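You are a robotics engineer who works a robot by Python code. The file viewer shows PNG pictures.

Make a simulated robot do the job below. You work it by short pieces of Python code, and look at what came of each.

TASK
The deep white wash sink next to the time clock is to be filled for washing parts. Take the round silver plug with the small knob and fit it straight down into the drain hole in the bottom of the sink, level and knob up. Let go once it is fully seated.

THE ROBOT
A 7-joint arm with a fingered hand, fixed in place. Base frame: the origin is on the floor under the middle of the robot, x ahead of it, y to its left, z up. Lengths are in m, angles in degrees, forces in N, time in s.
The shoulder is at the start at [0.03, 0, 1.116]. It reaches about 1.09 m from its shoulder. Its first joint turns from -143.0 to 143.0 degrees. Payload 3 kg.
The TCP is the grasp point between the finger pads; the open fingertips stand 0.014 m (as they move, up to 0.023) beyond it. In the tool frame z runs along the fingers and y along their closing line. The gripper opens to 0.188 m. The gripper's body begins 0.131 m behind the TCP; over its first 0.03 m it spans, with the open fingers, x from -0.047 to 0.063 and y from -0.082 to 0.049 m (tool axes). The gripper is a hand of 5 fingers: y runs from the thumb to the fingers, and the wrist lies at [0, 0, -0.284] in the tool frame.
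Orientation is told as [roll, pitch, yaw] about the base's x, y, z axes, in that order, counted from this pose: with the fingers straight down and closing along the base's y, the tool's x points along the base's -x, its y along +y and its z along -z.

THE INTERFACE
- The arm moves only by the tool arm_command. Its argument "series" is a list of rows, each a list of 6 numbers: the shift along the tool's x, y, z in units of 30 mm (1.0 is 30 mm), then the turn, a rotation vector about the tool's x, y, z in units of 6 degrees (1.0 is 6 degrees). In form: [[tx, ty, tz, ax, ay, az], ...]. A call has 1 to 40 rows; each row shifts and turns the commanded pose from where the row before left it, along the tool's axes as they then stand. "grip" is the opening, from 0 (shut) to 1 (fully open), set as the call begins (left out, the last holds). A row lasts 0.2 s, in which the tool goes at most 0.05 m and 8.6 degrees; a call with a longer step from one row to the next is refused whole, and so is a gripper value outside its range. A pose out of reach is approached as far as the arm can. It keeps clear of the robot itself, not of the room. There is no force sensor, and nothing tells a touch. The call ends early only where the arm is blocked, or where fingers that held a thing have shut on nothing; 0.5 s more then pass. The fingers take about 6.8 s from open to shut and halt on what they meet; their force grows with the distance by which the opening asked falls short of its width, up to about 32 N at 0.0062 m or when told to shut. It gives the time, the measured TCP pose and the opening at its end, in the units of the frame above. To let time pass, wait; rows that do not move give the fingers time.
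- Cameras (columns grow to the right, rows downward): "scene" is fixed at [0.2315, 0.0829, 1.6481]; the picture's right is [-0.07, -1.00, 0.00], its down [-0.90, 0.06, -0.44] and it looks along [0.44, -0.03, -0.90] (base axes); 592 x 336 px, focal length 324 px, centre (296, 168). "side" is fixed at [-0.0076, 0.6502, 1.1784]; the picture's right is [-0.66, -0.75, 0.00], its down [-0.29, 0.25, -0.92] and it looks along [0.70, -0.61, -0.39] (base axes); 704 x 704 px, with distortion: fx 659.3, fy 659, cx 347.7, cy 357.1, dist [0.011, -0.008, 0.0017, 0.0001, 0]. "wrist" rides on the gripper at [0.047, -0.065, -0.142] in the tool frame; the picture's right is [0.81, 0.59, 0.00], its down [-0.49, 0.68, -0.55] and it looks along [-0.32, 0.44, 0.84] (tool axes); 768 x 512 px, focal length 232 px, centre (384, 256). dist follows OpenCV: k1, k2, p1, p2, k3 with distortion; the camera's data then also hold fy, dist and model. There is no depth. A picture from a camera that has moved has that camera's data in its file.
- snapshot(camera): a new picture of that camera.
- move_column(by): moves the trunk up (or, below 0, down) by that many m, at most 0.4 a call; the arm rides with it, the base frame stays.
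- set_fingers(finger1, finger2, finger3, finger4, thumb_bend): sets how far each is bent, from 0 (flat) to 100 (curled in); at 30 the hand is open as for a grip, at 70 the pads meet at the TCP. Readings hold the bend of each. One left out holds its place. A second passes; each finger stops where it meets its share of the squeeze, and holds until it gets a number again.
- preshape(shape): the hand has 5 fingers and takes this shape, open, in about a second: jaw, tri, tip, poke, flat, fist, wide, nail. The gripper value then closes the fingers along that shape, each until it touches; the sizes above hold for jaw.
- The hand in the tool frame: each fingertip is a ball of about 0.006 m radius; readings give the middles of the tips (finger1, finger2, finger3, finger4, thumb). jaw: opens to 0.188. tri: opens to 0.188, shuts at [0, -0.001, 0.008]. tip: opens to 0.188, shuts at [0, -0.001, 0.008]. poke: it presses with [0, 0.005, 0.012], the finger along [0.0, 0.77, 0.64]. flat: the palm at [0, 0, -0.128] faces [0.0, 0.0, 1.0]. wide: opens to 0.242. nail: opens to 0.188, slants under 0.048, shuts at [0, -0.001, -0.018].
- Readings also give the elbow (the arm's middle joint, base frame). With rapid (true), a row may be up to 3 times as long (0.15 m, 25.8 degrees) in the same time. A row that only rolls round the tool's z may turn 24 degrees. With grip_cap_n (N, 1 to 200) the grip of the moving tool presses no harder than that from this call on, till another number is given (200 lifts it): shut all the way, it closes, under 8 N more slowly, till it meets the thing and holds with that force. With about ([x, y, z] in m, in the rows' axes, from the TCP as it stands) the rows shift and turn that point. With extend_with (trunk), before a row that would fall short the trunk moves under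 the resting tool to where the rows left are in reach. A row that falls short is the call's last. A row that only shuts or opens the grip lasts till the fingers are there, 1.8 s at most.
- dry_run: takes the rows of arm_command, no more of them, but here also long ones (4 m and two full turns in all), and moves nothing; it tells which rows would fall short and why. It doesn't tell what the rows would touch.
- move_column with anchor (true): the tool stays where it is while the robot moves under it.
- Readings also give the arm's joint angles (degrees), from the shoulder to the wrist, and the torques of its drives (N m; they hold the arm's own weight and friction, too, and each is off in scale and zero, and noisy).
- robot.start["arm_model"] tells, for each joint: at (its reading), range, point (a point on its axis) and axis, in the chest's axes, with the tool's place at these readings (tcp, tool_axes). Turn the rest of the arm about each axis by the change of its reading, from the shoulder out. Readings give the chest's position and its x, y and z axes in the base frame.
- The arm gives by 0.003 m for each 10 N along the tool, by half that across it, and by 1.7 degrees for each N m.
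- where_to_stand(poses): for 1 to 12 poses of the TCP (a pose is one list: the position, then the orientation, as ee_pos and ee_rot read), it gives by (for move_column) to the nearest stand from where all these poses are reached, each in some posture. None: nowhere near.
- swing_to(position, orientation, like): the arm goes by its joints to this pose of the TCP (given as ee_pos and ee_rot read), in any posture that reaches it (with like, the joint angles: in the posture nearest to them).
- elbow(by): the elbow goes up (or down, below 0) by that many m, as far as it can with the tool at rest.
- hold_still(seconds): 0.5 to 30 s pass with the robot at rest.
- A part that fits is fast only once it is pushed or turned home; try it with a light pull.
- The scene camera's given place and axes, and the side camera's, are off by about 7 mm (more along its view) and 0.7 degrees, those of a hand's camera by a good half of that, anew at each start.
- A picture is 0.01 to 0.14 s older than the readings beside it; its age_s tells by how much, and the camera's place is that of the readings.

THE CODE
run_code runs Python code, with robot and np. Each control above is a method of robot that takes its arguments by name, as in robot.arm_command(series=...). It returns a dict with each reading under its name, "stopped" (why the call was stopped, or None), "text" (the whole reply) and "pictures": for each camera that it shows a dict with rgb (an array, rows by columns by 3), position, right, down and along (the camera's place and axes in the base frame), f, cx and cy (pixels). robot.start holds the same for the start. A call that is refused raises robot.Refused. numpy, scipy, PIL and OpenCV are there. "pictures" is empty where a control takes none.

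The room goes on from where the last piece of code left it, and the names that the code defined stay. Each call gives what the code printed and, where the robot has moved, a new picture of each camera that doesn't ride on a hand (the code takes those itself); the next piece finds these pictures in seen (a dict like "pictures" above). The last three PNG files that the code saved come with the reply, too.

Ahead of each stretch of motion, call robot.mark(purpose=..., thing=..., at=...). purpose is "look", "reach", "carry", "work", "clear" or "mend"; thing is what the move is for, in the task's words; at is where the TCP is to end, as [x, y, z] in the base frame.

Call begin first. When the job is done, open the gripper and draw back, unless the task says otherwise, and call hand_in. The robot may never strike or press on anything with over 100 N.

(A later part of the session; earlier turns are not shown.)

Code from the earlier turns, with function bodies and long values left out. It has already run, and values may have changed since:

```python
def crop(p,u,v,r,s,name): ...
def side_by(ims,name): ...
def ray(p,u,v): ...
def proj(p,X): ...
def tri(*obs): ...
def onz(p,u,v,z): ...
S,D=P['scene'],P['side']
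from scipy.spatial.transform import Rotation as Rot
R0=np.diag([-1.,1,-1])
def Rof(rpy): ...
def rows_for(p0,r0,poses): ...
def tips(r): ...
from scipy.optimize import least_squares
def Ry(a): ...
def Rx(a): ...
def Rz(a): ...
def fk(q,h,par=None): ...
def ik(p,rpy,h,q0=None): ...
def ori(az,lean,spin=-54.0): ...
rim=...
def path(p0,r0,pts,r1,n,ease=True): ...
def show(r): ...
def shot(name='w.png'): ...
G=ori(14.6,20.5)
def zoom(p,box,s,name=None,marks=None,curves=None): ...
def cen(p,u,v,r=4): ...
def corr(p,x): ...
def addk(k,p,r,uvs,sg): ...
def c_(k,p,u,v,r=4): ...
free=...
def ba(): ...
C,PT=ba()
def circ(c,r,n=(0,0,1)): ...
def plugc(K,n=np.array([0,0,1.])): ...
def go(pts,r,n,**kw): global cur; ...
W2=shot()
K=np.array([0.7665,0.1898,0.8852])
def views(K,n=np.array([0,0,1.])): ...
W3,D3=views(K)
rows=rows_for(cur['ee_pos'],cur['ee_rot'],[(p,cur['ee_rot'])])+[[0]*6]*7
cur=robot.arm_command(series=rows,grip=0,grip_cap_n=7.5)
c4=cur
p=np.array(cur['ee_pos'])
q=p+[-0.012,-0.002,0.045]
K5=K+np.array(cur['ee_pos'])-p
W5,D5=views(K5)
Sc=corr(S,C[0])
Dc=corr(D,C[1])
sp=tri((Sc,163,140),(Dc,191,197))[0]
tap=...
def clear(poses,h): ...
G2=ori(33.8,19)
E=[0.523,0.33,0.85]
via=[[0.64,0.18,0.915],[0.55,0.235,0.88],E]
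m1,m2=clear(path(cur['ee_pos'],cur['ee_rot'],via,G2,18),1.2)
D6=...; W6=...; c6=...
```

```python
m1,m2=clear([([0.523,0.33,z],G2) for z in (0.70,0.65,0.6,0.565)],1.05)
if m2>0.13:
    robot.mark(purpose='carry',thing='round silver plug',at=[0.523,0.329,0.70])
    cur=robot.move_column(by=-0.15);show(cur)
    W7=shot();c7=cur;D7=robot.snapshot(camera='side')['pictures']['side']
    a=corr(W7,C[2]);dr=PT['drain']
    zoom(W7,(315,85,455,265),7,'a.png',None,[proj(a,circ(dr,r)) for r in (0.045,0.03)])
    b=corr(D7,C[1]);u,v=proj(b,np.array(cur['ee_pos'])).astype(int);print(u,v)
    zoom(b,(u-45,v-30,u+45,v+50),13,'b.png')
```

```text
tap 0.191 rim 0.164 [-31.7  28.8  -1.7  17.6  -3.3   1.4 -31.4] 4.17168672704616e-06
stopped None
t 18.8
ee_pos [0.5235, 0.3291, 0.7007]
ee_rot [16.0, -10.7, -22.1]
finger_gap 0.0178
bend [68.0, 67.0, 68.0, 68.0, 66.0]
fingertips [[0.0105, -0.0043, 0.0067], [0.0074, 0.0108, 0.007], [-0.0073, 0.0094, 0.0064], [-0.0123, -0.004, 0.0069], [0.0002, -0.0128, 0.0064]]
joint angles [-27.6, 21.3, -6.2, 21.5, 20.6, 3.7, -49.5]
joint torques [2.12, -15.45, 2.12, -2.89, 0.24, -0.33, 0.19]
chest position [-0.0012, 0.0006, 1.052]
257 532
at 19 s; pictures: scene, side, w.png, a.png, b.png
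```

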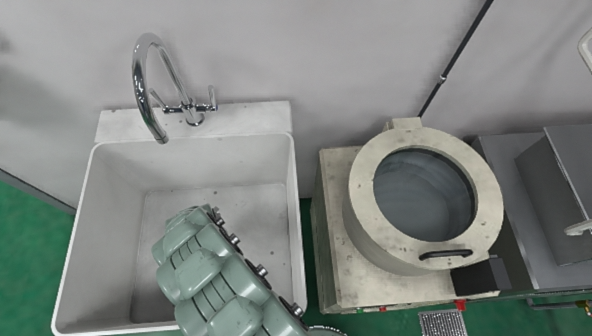

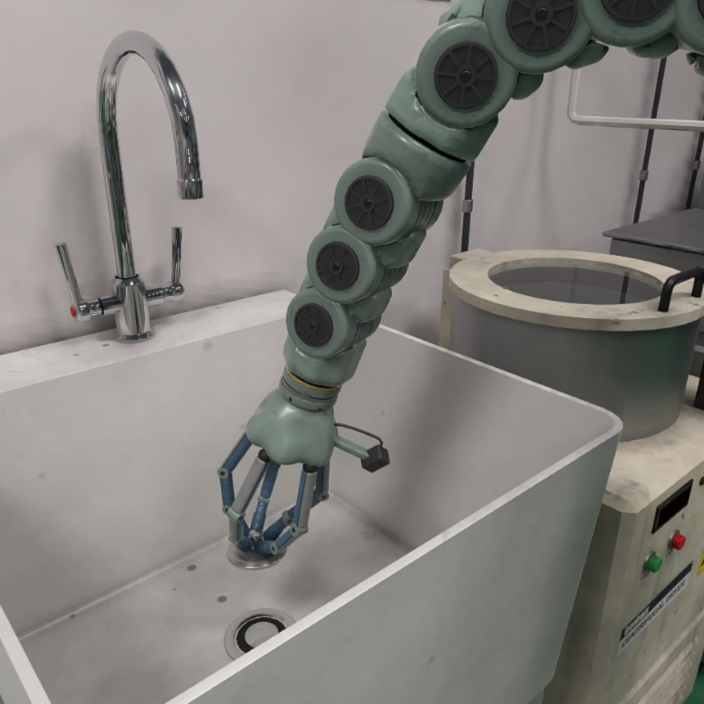

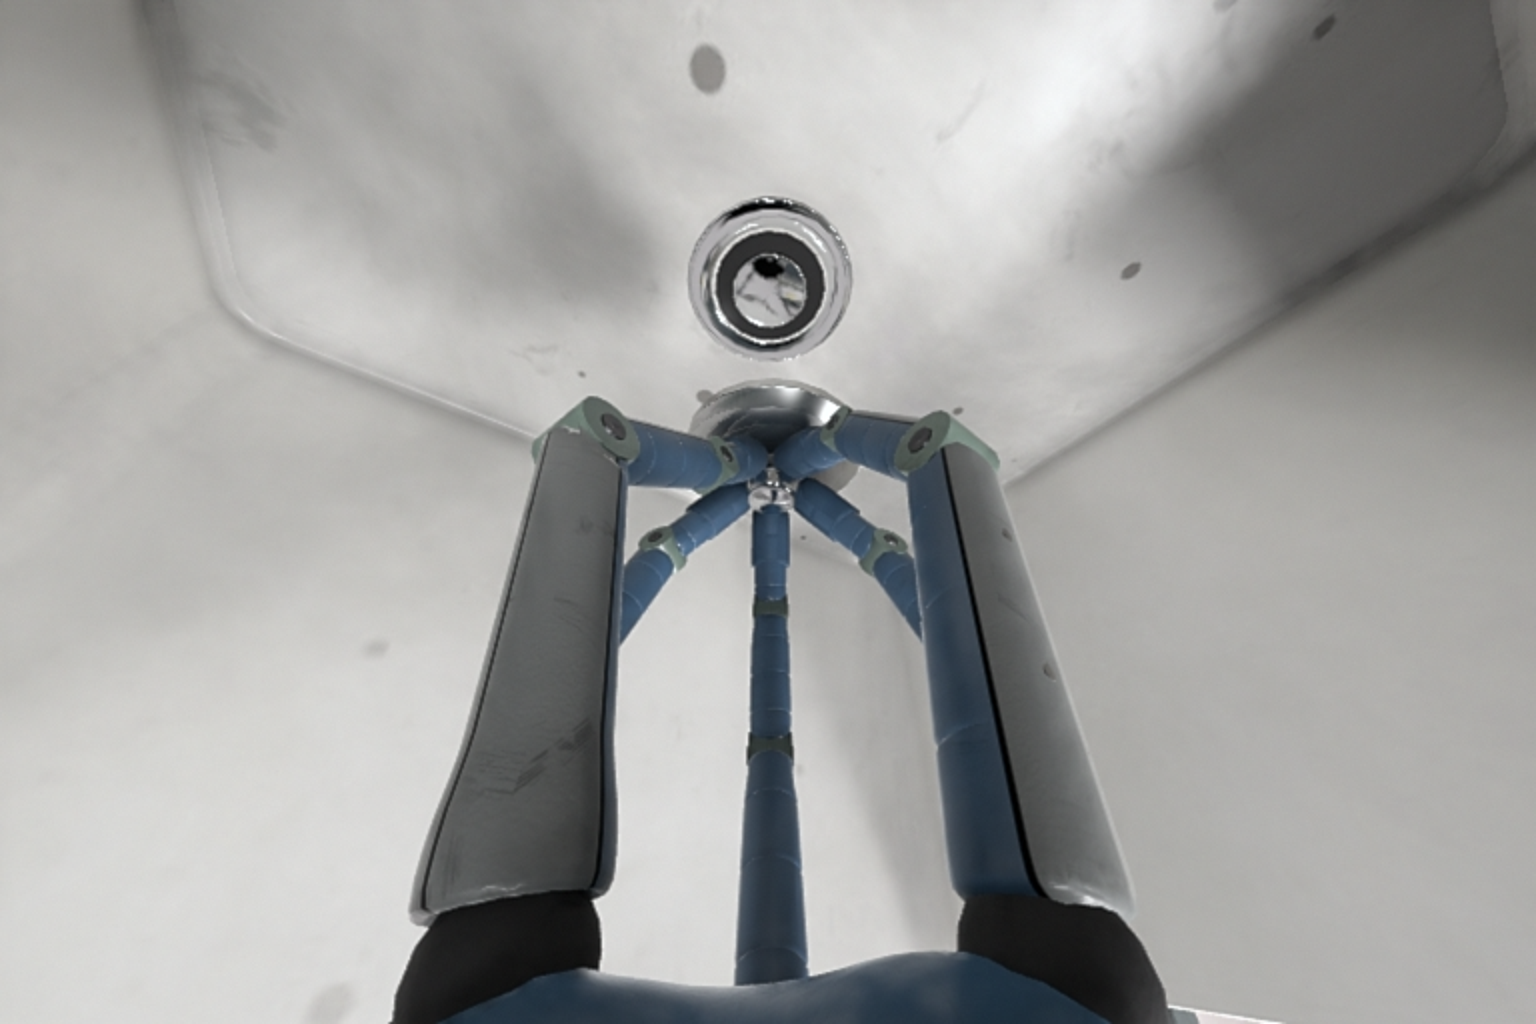

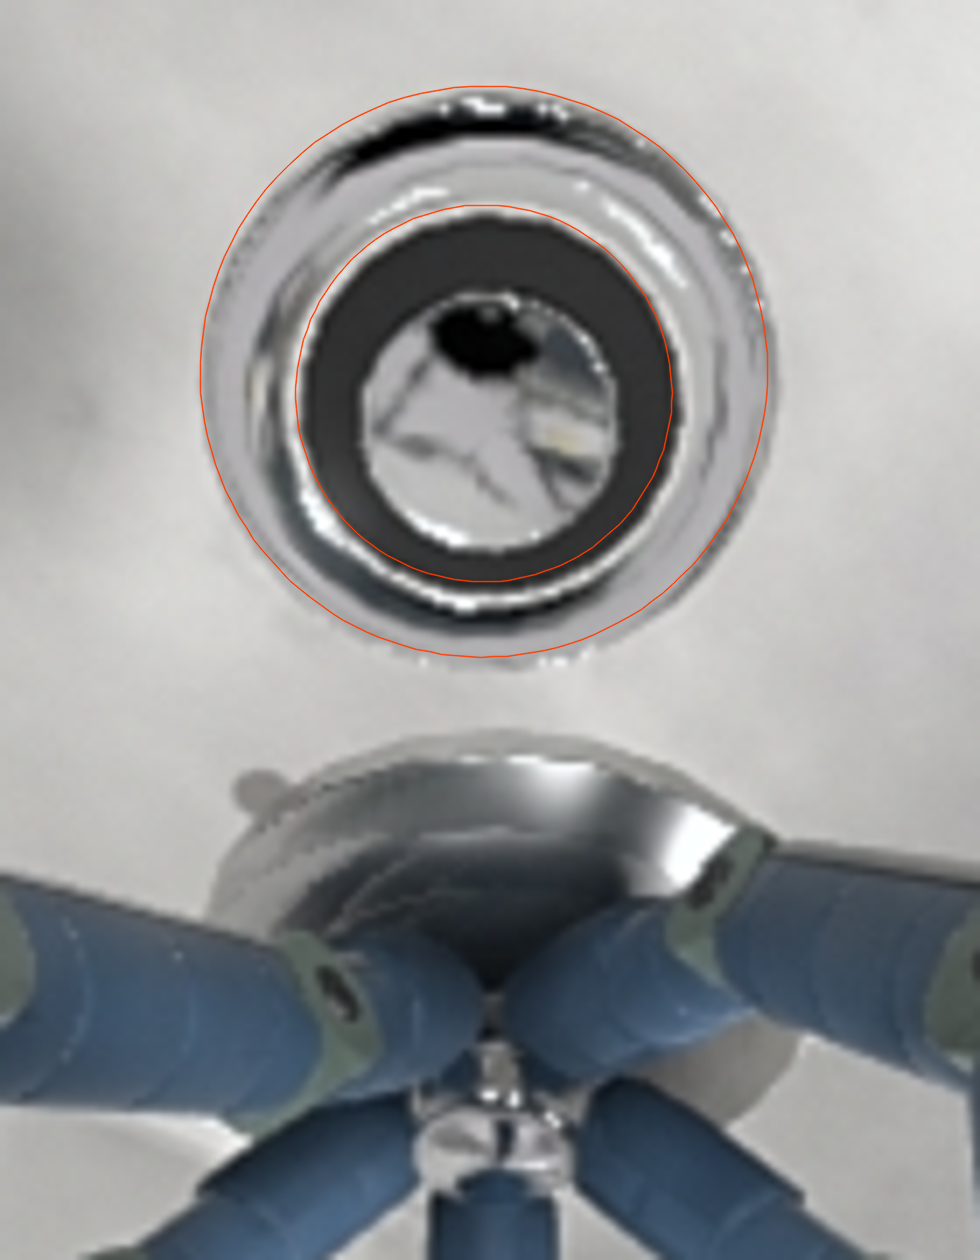

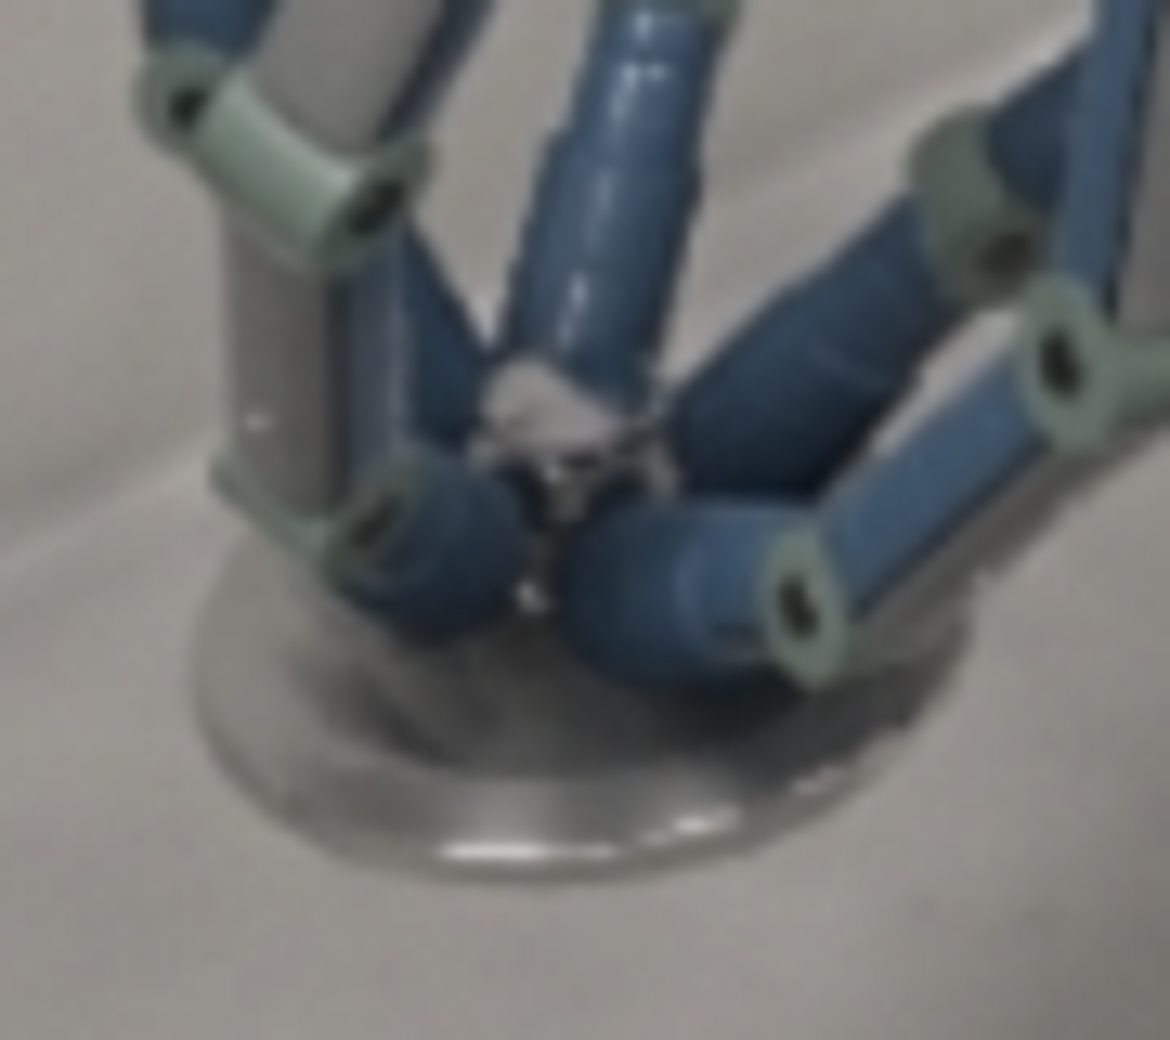

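```python
from scipy.ndimage import map_coordinates
free['s2']+=[c_(2,W2,490.7,50.5,8),c_(2,W3,497.5,48.5,8),c_(2,W5,484.7,58.5,8),c_(2,W6,341,178.5,6)]
free['s3']+=[c_(2,W6,360,145.5,6)]
free['s1']+=[c_(2,W3,366.2,263.2,4)]
free['s5']=[c_(0,S,236,254.5),c_(2,W7,354,34.5,17)]
free['s6']=[c_(0,S,164.5,277.5,3),c_(2,W6,517,89.3,7),c_(2,W7,565.5,135.3,8)]
free['s7']=[c_(0,S,167.7,241.5,3),c_(2,W6,458.3,152.3,4)]
free['s8']=[c_(2,W6,313,135,3),c_(2,W7,291,187,4),c_(2,W2,522.3,39.5,4),c_(2,W3,531,37,4),c_(1,D,259,562.5,4)]
free['knob']+=[(2,W2,(325+553/9,150+683/9)),(2,W3,(325+556/9,165+712/9))]
C,PT=ba()
def edges(p,c,r0,r1,sign,angs):
    g=np.asarray(p['rgb']).astype(float).mean(2);out=[]
    rs=np.linspace(r0,r1,81)
    for t in np.radians(angs):
        X=np.array(c)+rs[:,None]*[np.cos(t),np.sin(t),0];uv=proj(p,X)
        v=map_coordinates(g,[uv[:,1]-.5,uv[:,0]-.5],order=1)
        if sign<0: v=v[::-1];uv=uv[::-1]
        th=v.min()+45;i0=v.argmin();j=np.where(v[i0:]>th)[0]
        if len(j) and v.min()<75: out.append(uv[i0+j[0]])
    return np.array(out)
dr=np.array([0.526,0.333,0.546])
obs=[(corr(W7,C[2]),np.arange(0,360,6)),(corr(W6,C[2]),np.arange(0,360,6)),(corr(D,C[1]),np.arange(-80,85,6))]
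for nm,(r0,r1,sg,dz) in {'dark outer':(0.026,0.035,1,0),'centre disc':(0.016,0.025,-1,0.004)}.items():
    ed=[(p,edges(p,dr+[0,0,dz],r0,r1,sg,an)) for p,an in obs]
    rays=[[ray(p,*uv) for uv in e] for p,e in ed]
    def f(x): return np.array([np.linalg.norm((o+d*(x[2]-o[2])/d[2]-x[:3]))-x[3] for rr in rays for o,d in rr])*1000
    r=least_squares(f,[*dr,0.03],loss='soft_l1',f_scale=0.5,x_scale=0.001);print(nm,r.x.round(4),r.fun.std())
    for rr in rays:
        Q=np.array([o+d*(r.x[2]-o[2])/d[2] for o,d in rr])[:,:2]
        print('   ',least_squares(lambda x:(np.linalg.norm(Q-x[:2],axis=1)-x[2])*1000,[*dr[:2],0.03],loss='soft_l1').x.round(4))
    if sg>0: DR=r.x[:3].copy()
def enh(p,lo_,hi_):
    q=dict(p);q['rgb']=np.clip((np.asarray(p['rgb']).astype(float)-lo_)*255/(hi_-lo_),0,255);return q
def avg(cam,n=6):
    ps=[robot.snapshot(camera=cam)['pictures'][cam] for _ in range(n)];q=dict(ps[-1]);q['rgb']=np.mean([np.asarray(p['rgb'],float) for p in ps],0);return q
zoom(enh(W7,70,220),(335,180,435,265),12,'a.png')
zoom(enh(D7,70,170),(222,525,292,580),16,'b.png')
zoom(enh(D6,70,170),(213,410,289,460),16,'c.png')
```

```text
rms 10.09844430002871
[[ 0.0001  0.0001  0.0059  0.0016  0.0066 -0.0039]
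 [-0.0026  0.0023 -0.001  -0.0046 -0.0027 -0.0027]
 [-0.0007 -0.002  -0.0024  0.0052 -0.0007 -0.0116]]
s1 [0.8307 0.1867 0.8599] [0.0018 0.0008 0.0016]
s2 [0.6913 0.3358 0.5451] [0.0016 0.0014 0.0024]
s3 [0.6125 0.335  0.5442] [0.0016 0.0014 0.0025]
knob [0.7659 0.1898 0.885 ] [0.0013 0.0007 0.0012]
drain [0.5252 0.331  0.5449] [0.0018 0.0016 0.0028]
disc [0.7652 0.1901 0.8621] [0.0016 0.0011 0.0014]
s5 [0.4675 0.2599 0.5354] [0.0025 0.0011 0.012 ]
s6 [0.4074 0.4855 0.5505] [0.0013 0.0033 0.0042]
s7 [0.5225 0.4877 0.549 ] [0.0038 0.0064 0.0132]
s8 [0.6651 0.2648 0.5317] [0.0208 0.0046 0.0113]
dark outer [0.5263 0.3312 0.5458 0.0299] 0.8788164614266315
    [0.527  0.3327 0.0302]
    [0.5263 0.3305 0.03  ]
    [0.5249 0.3311 0.0304]
centre disc [0.5265 0.3316 0.548  0.0205] 1.0839974635385425
    [0.5275 0.3328 0.0209]
    [0.5266 0.3307 0.0206]
    [0.5253 0.331  0.0206]
at 19 s; pictures: a.png, b.png, c.png
```

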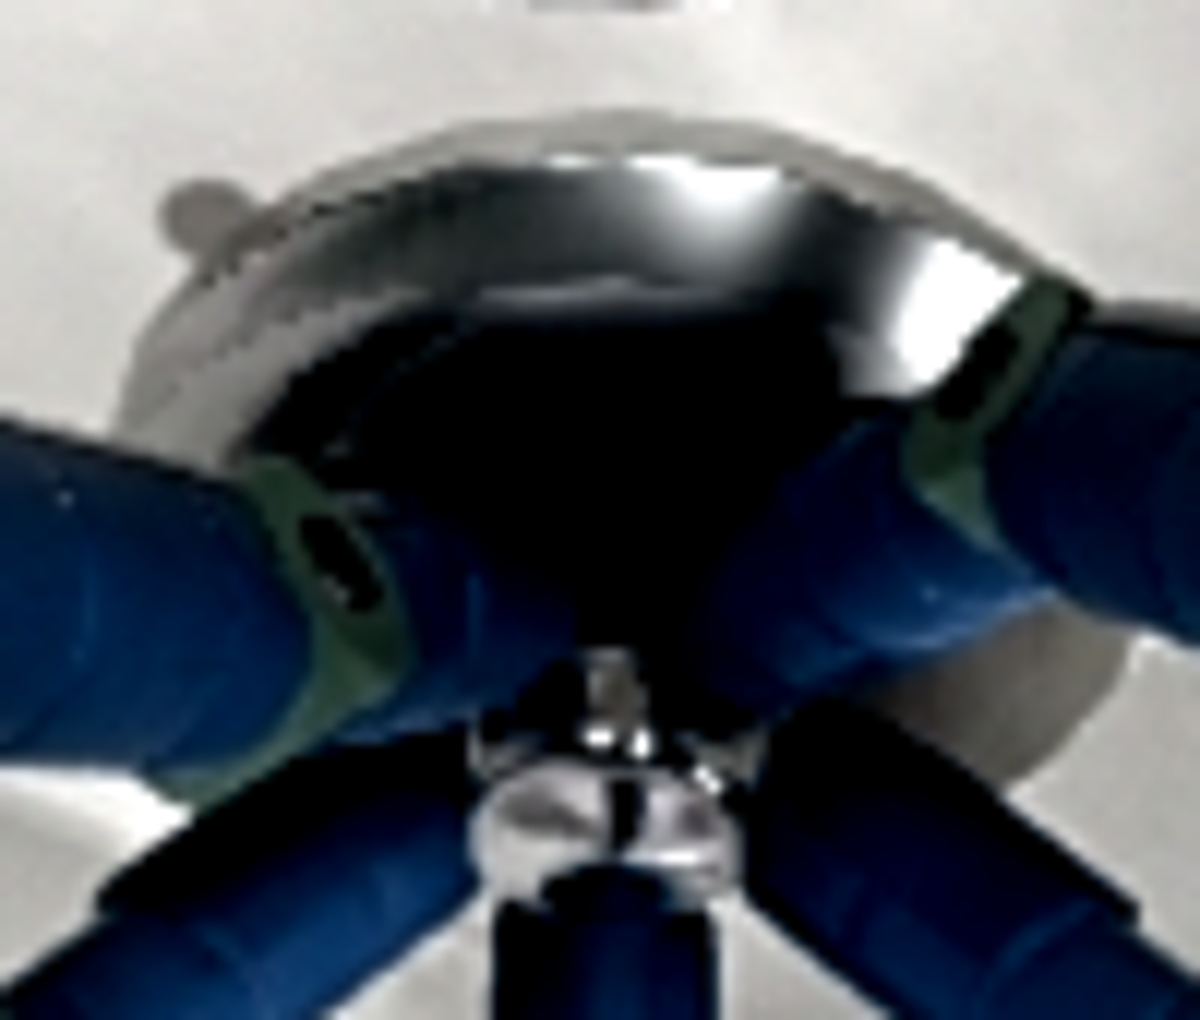

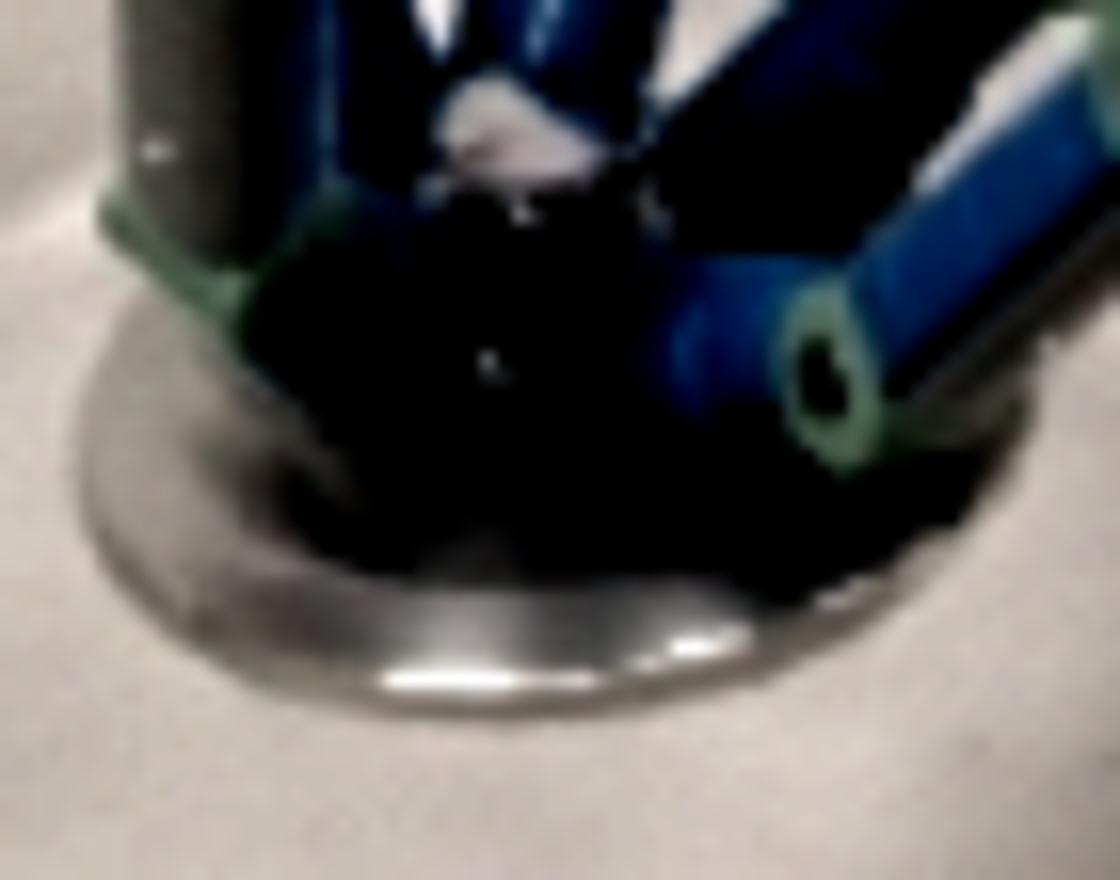

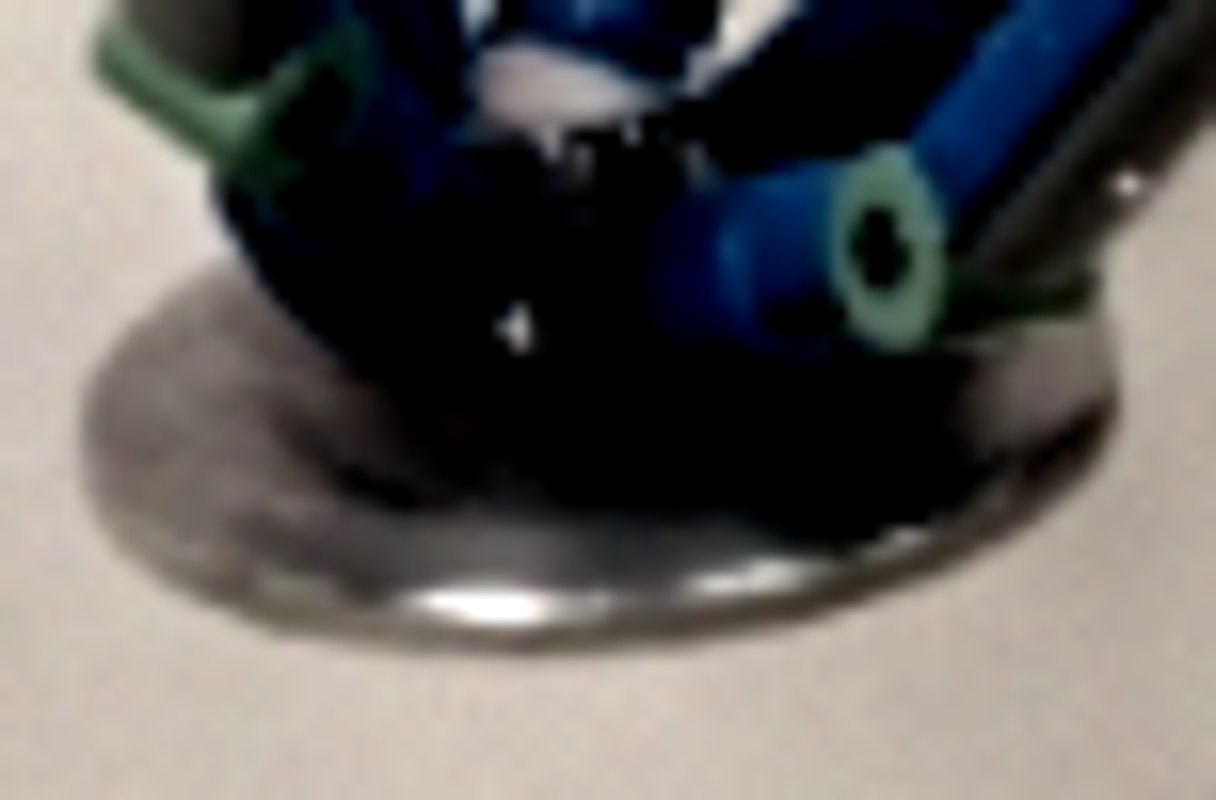

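```python
del free['s8']
C,PT=ba()
def pts_(b,s,l): return np.array(l)/s+b
w_out=pts_((335,180),12,[(113,430),(135,365),(200,278),(300,190),(450,127),(620,110),(780,128),(920,190),(1020,260),(1140,645),(1100,720),(1020,785)])
w_up=pts_((335,180),12,[(300,225),(450,168),(620,157),(780,175),(920,228)])
w_k=pts_((335,180),12,[(607,830)])[0]
d7=pts_((222,525),16,[(140,295),(90,380),(76,460),(100,545),(200,655),(350,712),(500,725),(700,700),(870,625),(1000,500),(1037,400)])
d6=pts_((213,410),16,[(230,255),(140,320),(82,420),(100,505),(200,595),(350,645),(550,657),(800,625),(1000,545),(1100,460),(1122,380),(1105,310)])
from scipy.spatial import ConvexHull
def sd(poly,q):
    e=ConvexHull(poly).equations;return (q@e[:,:2].T+e[:,2]).max(1)
R7=Rof(c7['ee_rot'])
def f(x):
    ct=R7.T@x[:3];n=np.array([x[3],x[4],1]);n/=np.linalg.norm(n);nt=R7.T@n;rad,th=x[5:7];out=[]
    for p,c,q,k,off in ((W7,c7,w_out,2,0),(D7,c7,d7,1,x[7:9]),(D6,c6,d6,1,x[9:11])):
        R=Rof(c['ee_rot']);cc=c['ee_pos']+R@ct;nn=R@nt;a=corr(p,C[k])
        up=proj(a,circ(cc,rad,nn));dn=proj(a,circ(cc-th*nn,rad,nn))
        out.append(sd(np.r_[up,dn]+np.array(off)*1000,q)/0.35)
        if k==2: out+= [sd(up,w_up)/0.4,(proj(a,cc+0.022*nn)-w_k)/0.8]
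    out.append(x[7:]*1000/1.2)
    return np.concatenate(out)
r=least_squares(f,[0.003,0.003,-0.022,0,0,0.0335,0.003,0,0,0,0],x_scale=0.001);X=r.x
print(X.round(4),r.fun.std(),np.sqrt(np.diag(np.linalg.inv(r.jac.T@r.jac))).round(4),np.degrees(X[3:5]))
ct=R7.T@X[:3];n=np.array([X[3],X[4],1]);nt=R7.T@(n/np.linalg.norm(n))
for p,an in [(corr(W7,C[2]),np.arange(0,360,6)),(corr(W6,C[2]),np.arange(0,360,6)),(corr(D,C[1]),np.arange(-80,85,6))]:
    e=edges(p,dr,0.026,0.035,1,an)
    for zz in (0.544,0.547):
        Q=np.array([onz(p,*uv,zz) for uv in e])[:,:2]
        print(zz,least_squares(lambda x:(np.linalg.norm(Q-x[:2],axis=1)-x[2])*1000,[*dr[:2],0.03],loss='soft_l1').x.round(4))
print('plug',c7['ee_pos']+X[:3])
```

```text
rms 0.5268846545985552
[[ 0.0006 -0.0007  0.0048  0.0002  0.0056 -0.0018]
 [-0.004   0.0026 -0.0004 -0.0041 -0.0014 -0.0022]
 [-0.001  -0.0021 -0.0022  0.0055  0.0009 -0.0052]]
s1 [0.8305 0.1868 0.86  ] [0.0017 0.0008 0.0016]
s2 [0.6904 0.3369 0.547 ] [0.0015 0.0013 0.0023]
s3 [0.6116 0.336  0.5461] [0.0016 0.0013 0.0024]
knob [0.7658 0.1899 0.8851] [0.0013 0.0006 0.0012]
drain [0.5243 0.332  0.5469] [0.0018 0.0015 0.0028]
disc [0.7651 0.1903 0.8623] [0.0016 0.0011 0.0014]
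s5 [0.4661 0.2608 0.5389] [0.0024 0.0011 0.0119]
s6 [0.4071 0.4878 0.5502] [0.0013 0.0032 0.0042]
s7 [0.5221 0.4893 0.5494] [0.0037 0.0063 0.0129]
[ 0.0013  0.004  -0.0215  0.0539 -0.0441  0.0336  0.0034  0.0015  0.0003
  0.0022 -0.002 ] 0.8606919369216555 [0.0004 0.0003 0.0006 0.0067 0.0062 0.0001 0.0002 0.0004 0.0004 0.0004
 0.0005] [ 3.09034615 -2.5251764 ]
0.544 [0.5271 0.3339 0.0304]
0.547 [0.5259 0.3331 0.0301]
0.544 [0.5257 0.3322 0.0301]
0.547 [0.5249 0.3317 0.0299]
0.544 [0.5271 0.3302 0.0305]
0.547 [0.5246 0.3317 0.0303]
plug [0.52478225 0.33309071 0.67918775]
at 19 s; pictures: none, as the robot has not moved
```

```python
DR=np.array([0.5260,0.3333,0.5462])
n=R7@nt;ax=np.cross(n,[0,0,1]);Rl=Rot.from_rotvec(ax/np.linalg.norm(ax)*np.arccos(n[2])).as_matrix()@R7
G3=Rot.from_matrix(Rl@R0.T).as_euler('xyz',degrees=True);print(G3)
p=DR+[0,0,0.024]-Rl@ct
robot.mark(purpose='carry',thing='round silver plug',at=[float(a) for a in p])
go([p],G3,11);print(p)
def v2(ov=True):
    Wn=shot('/tmp/w.png');Dn=robot.snapshot(camera='side')['pictures']['side']
    a=corr(Wn,C[2]);b=corr(Dn,C[1]);R=Rof(cur['ee_rot']);cc=cur['ee_pos']+R@ct;nn=R@nt;print('plug',cc.round(4),nn.round(3))
    cs=[circ(cc-0.0034*nn,0.0336,nn),circ(DR,0.045),circ(DR,0.030)] if ov else []
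    zoom(a,(320,150,450,270),9,'a.png',None,[proj(a,c) for c in cs])
    zoom(b,(215,580,305,670),12,'b.png',None,[proj(b,c) for c in cs])
    return Wn,Dn
W8,D8=v2();c8=cur
```

```text
[ 14.78711439 -14.50459789 -21.83521437]
stopped None
t 21.5
ee_pos [0.523, 0.3298, 0.5916]
ee_rot [14.6, -14.6, -21.7]
finger_gap 0.0178
bend [68.0, 67.0, 68.0, 68.0, 66.0]
fingertips [[0.0105, -0.0043, 0.0067], [0.0074, 0.0108, 0.007], [-0.0073, 0.0094, 0.0064], [-0.0123, -0.004, 0.0069], [0.0002, -0.0128, 0.0064]]
joint angles [-6.0, 28.1, -24.1, 16.2, -27.7, 4.3, 10.6]
joint torques [1.88, -13.3, 2.7, -3.04, 0.09, -0.11, 0.09]
chest position [-0.0012, 0.0006, 1.0519]
[0.52355739 0.33025744 0.59176672]
plug [0.5254 0.3328 0.57  ] [-0.     0.004  1.   ]
at 22 s; pictures: scene, side, w.png, a.png, b.png
```

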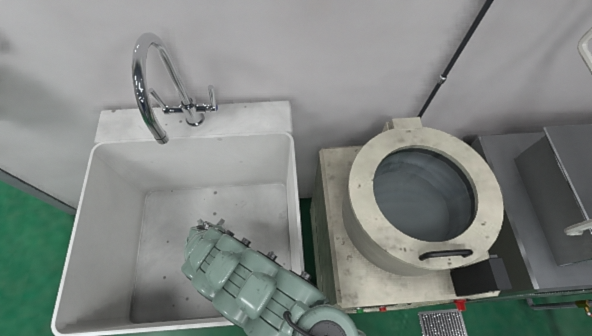

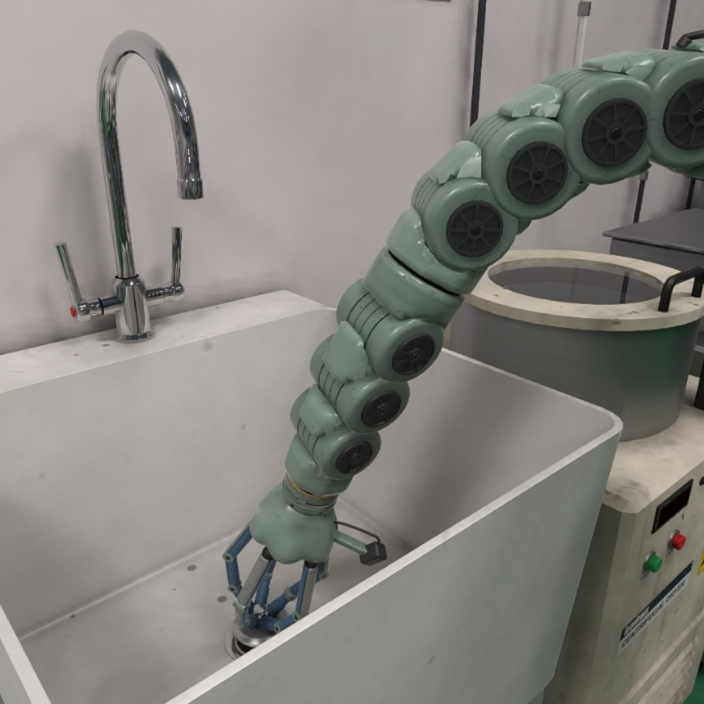

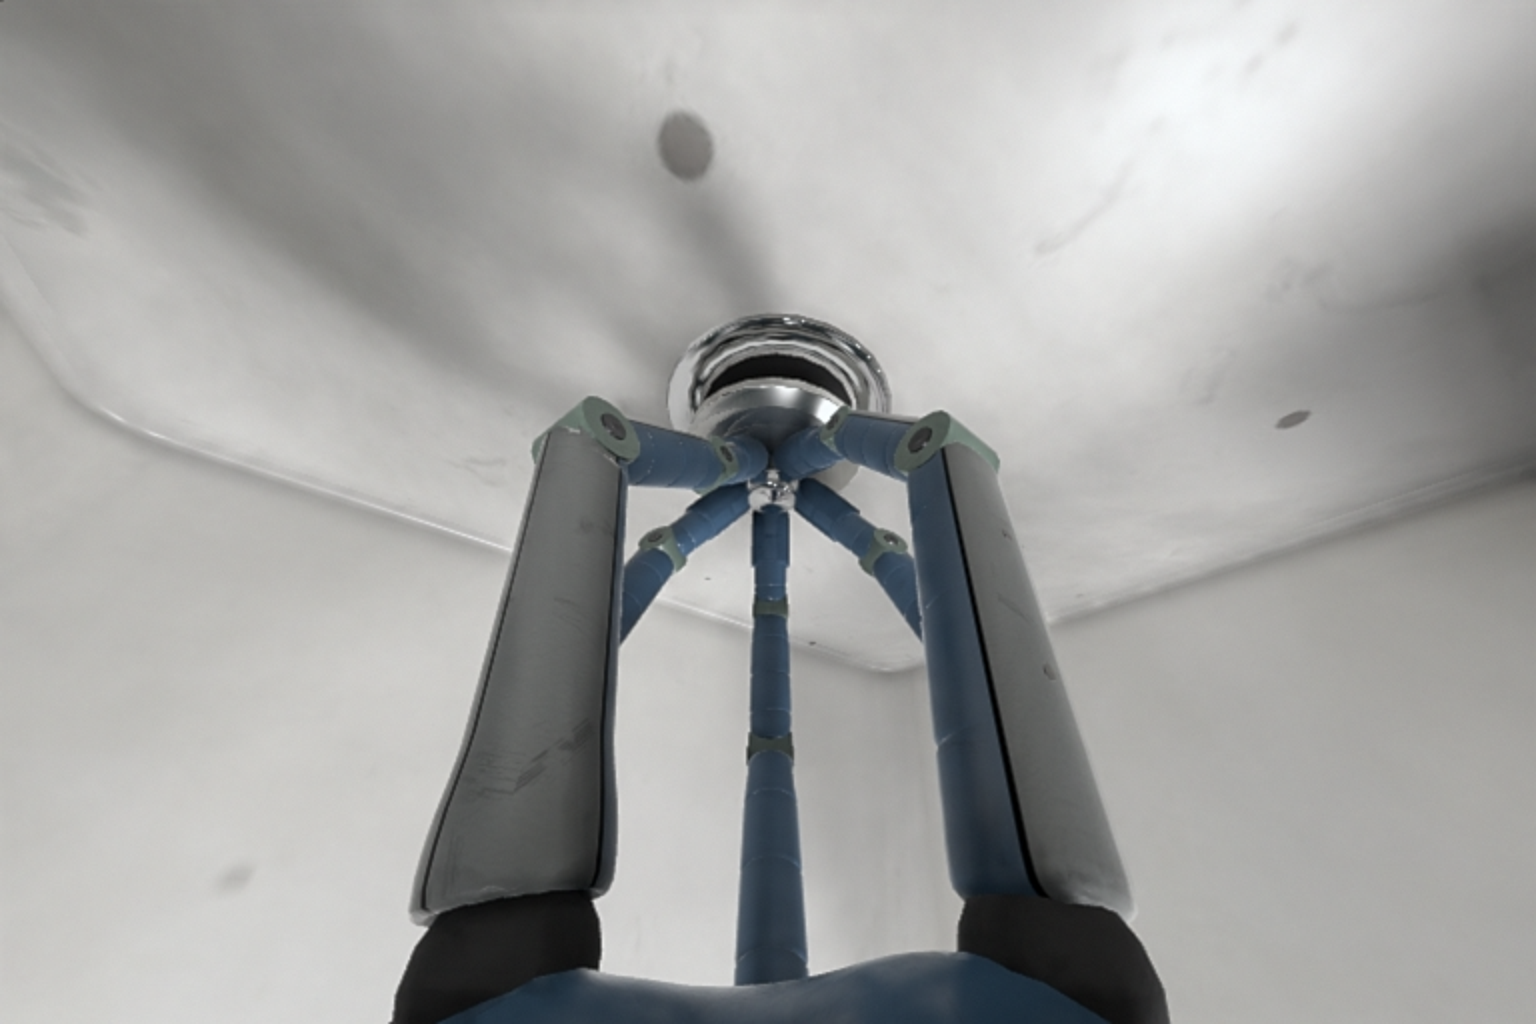

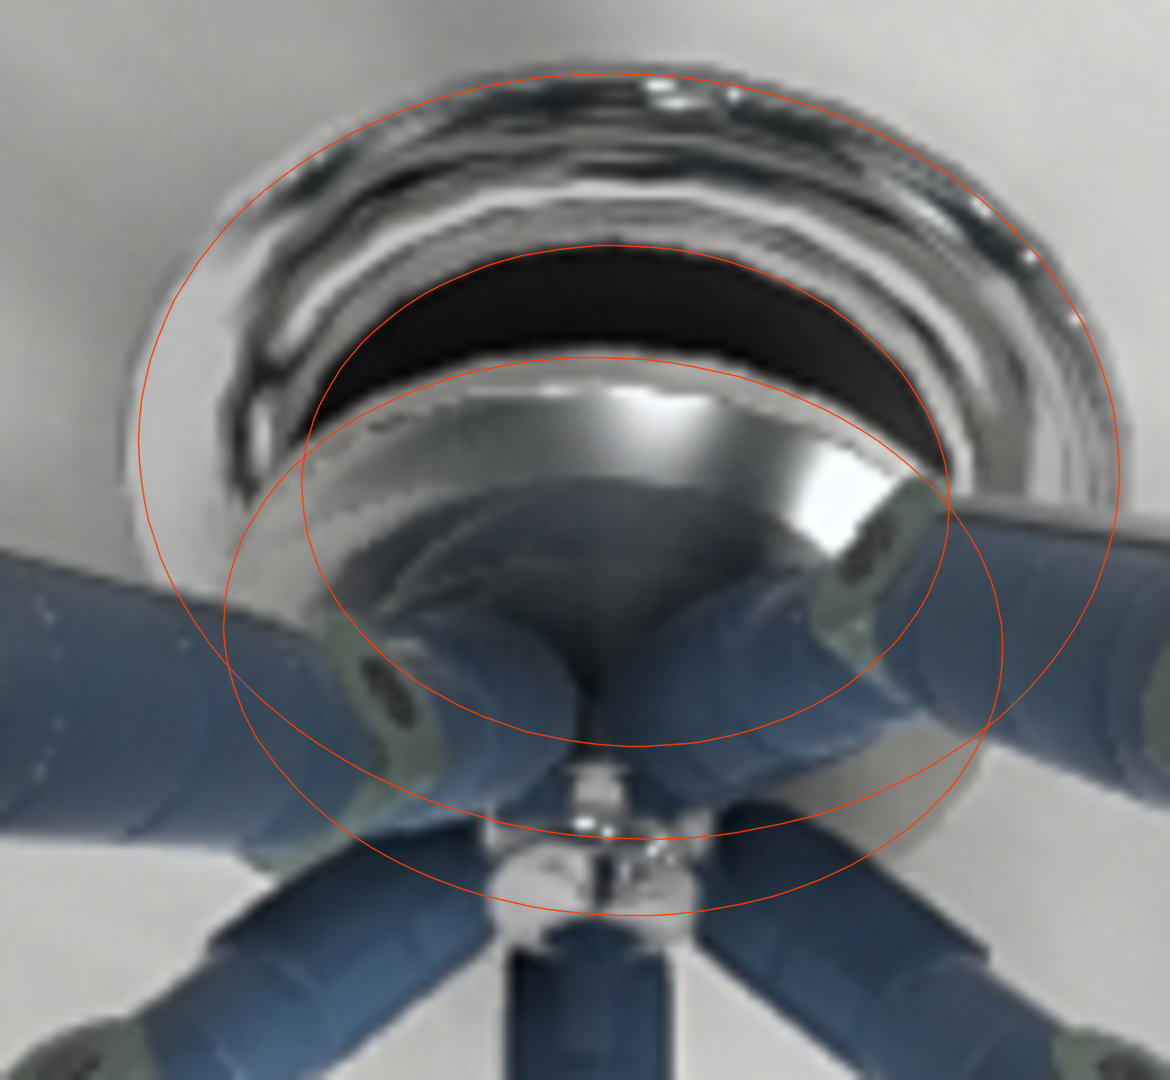

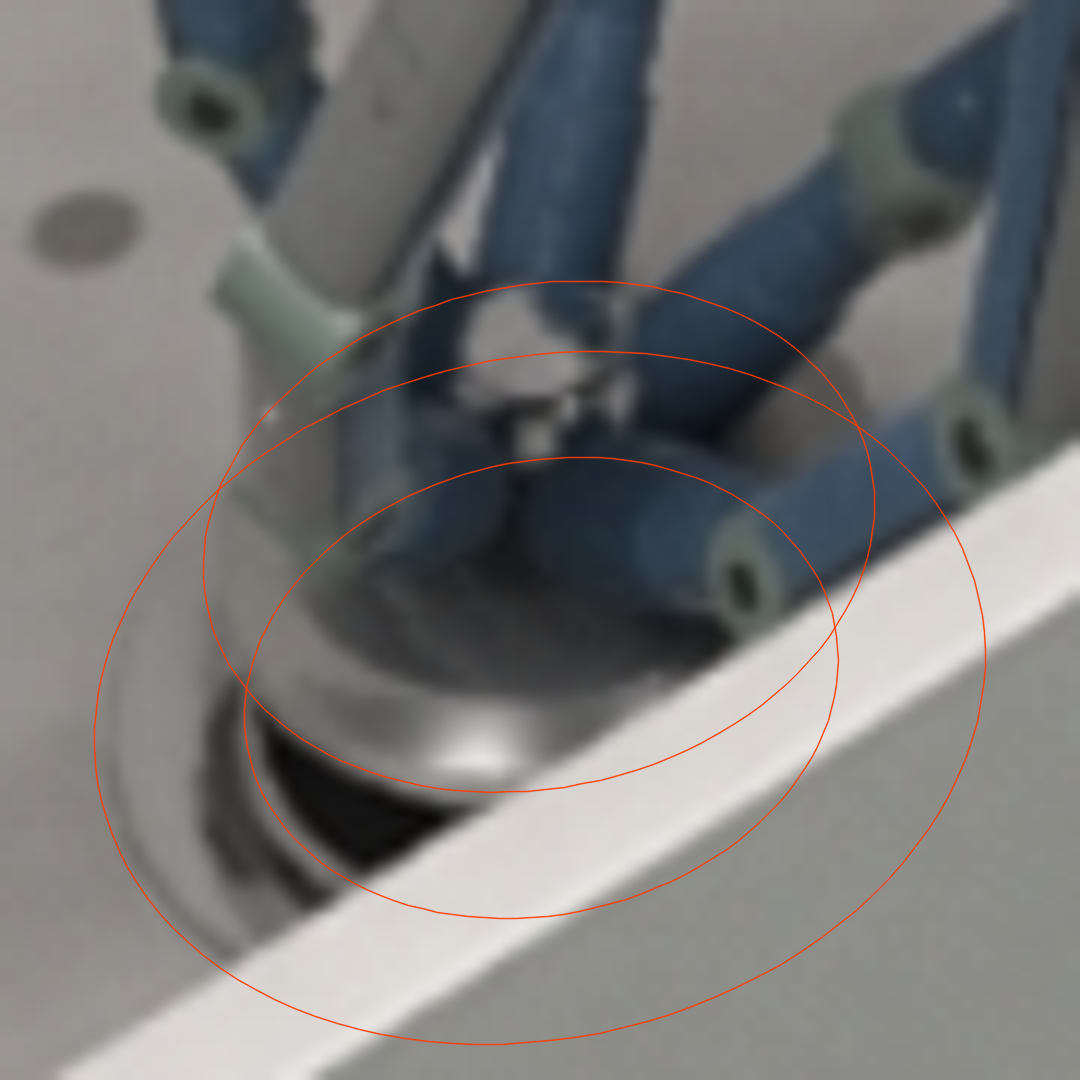

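```python
p=np.array(cur['ee_pos'])+[0,0.0003,-0.0195]
m1,m2=clear([(p,cur['ee_rot'])],1.052)
if m2>0.11:
    robot.mark(purpose='carry',thing='round silver plug',at=[float(a) for a in p])
    go([p],cur['ee_rot'],7);print(p)
    W9,D9=v2(False);c9=cur
```

```text
tap 0.252 rim 0.15 [ -2.7  30.  -25.1  14.7 -37.1   5.4  17.1] 2.8899434842822753e-06
stopped None
t 23.5
ee_pos [0.5232, 0.3311, 0.5744]
ee_rot [14.8, -15.0, -21.7]
finger_gap 0.0172
bend [68.0, 67.0, 68.0, 68.0, 66.0]
fingertips [[0.0105, -0.0043, 0.0067], [0.0074, 0.0108, 0.007], [-0.0072, 0.009, 0.0069], [-0.0123, -0.004, 0.0069], [0.0, -0.0134, 0.0068]]
joint angles [-2.0, 29.9, -25.8, 14.7, -37.9, 5.4, 18.5]
joint torques [0.79, -6.71, 1.12, 1.13, 0.19, 0.21, 0.07]
chest position [-0.0013, 0.0005, 1.0519]
[0.523  0.3301 0.5721]
plug [0.5258 0.3341 0.5528] [-0.008  0.003  1.   ]
at 23 s; pictures: scene, side, w.png, a.png, b.png
```

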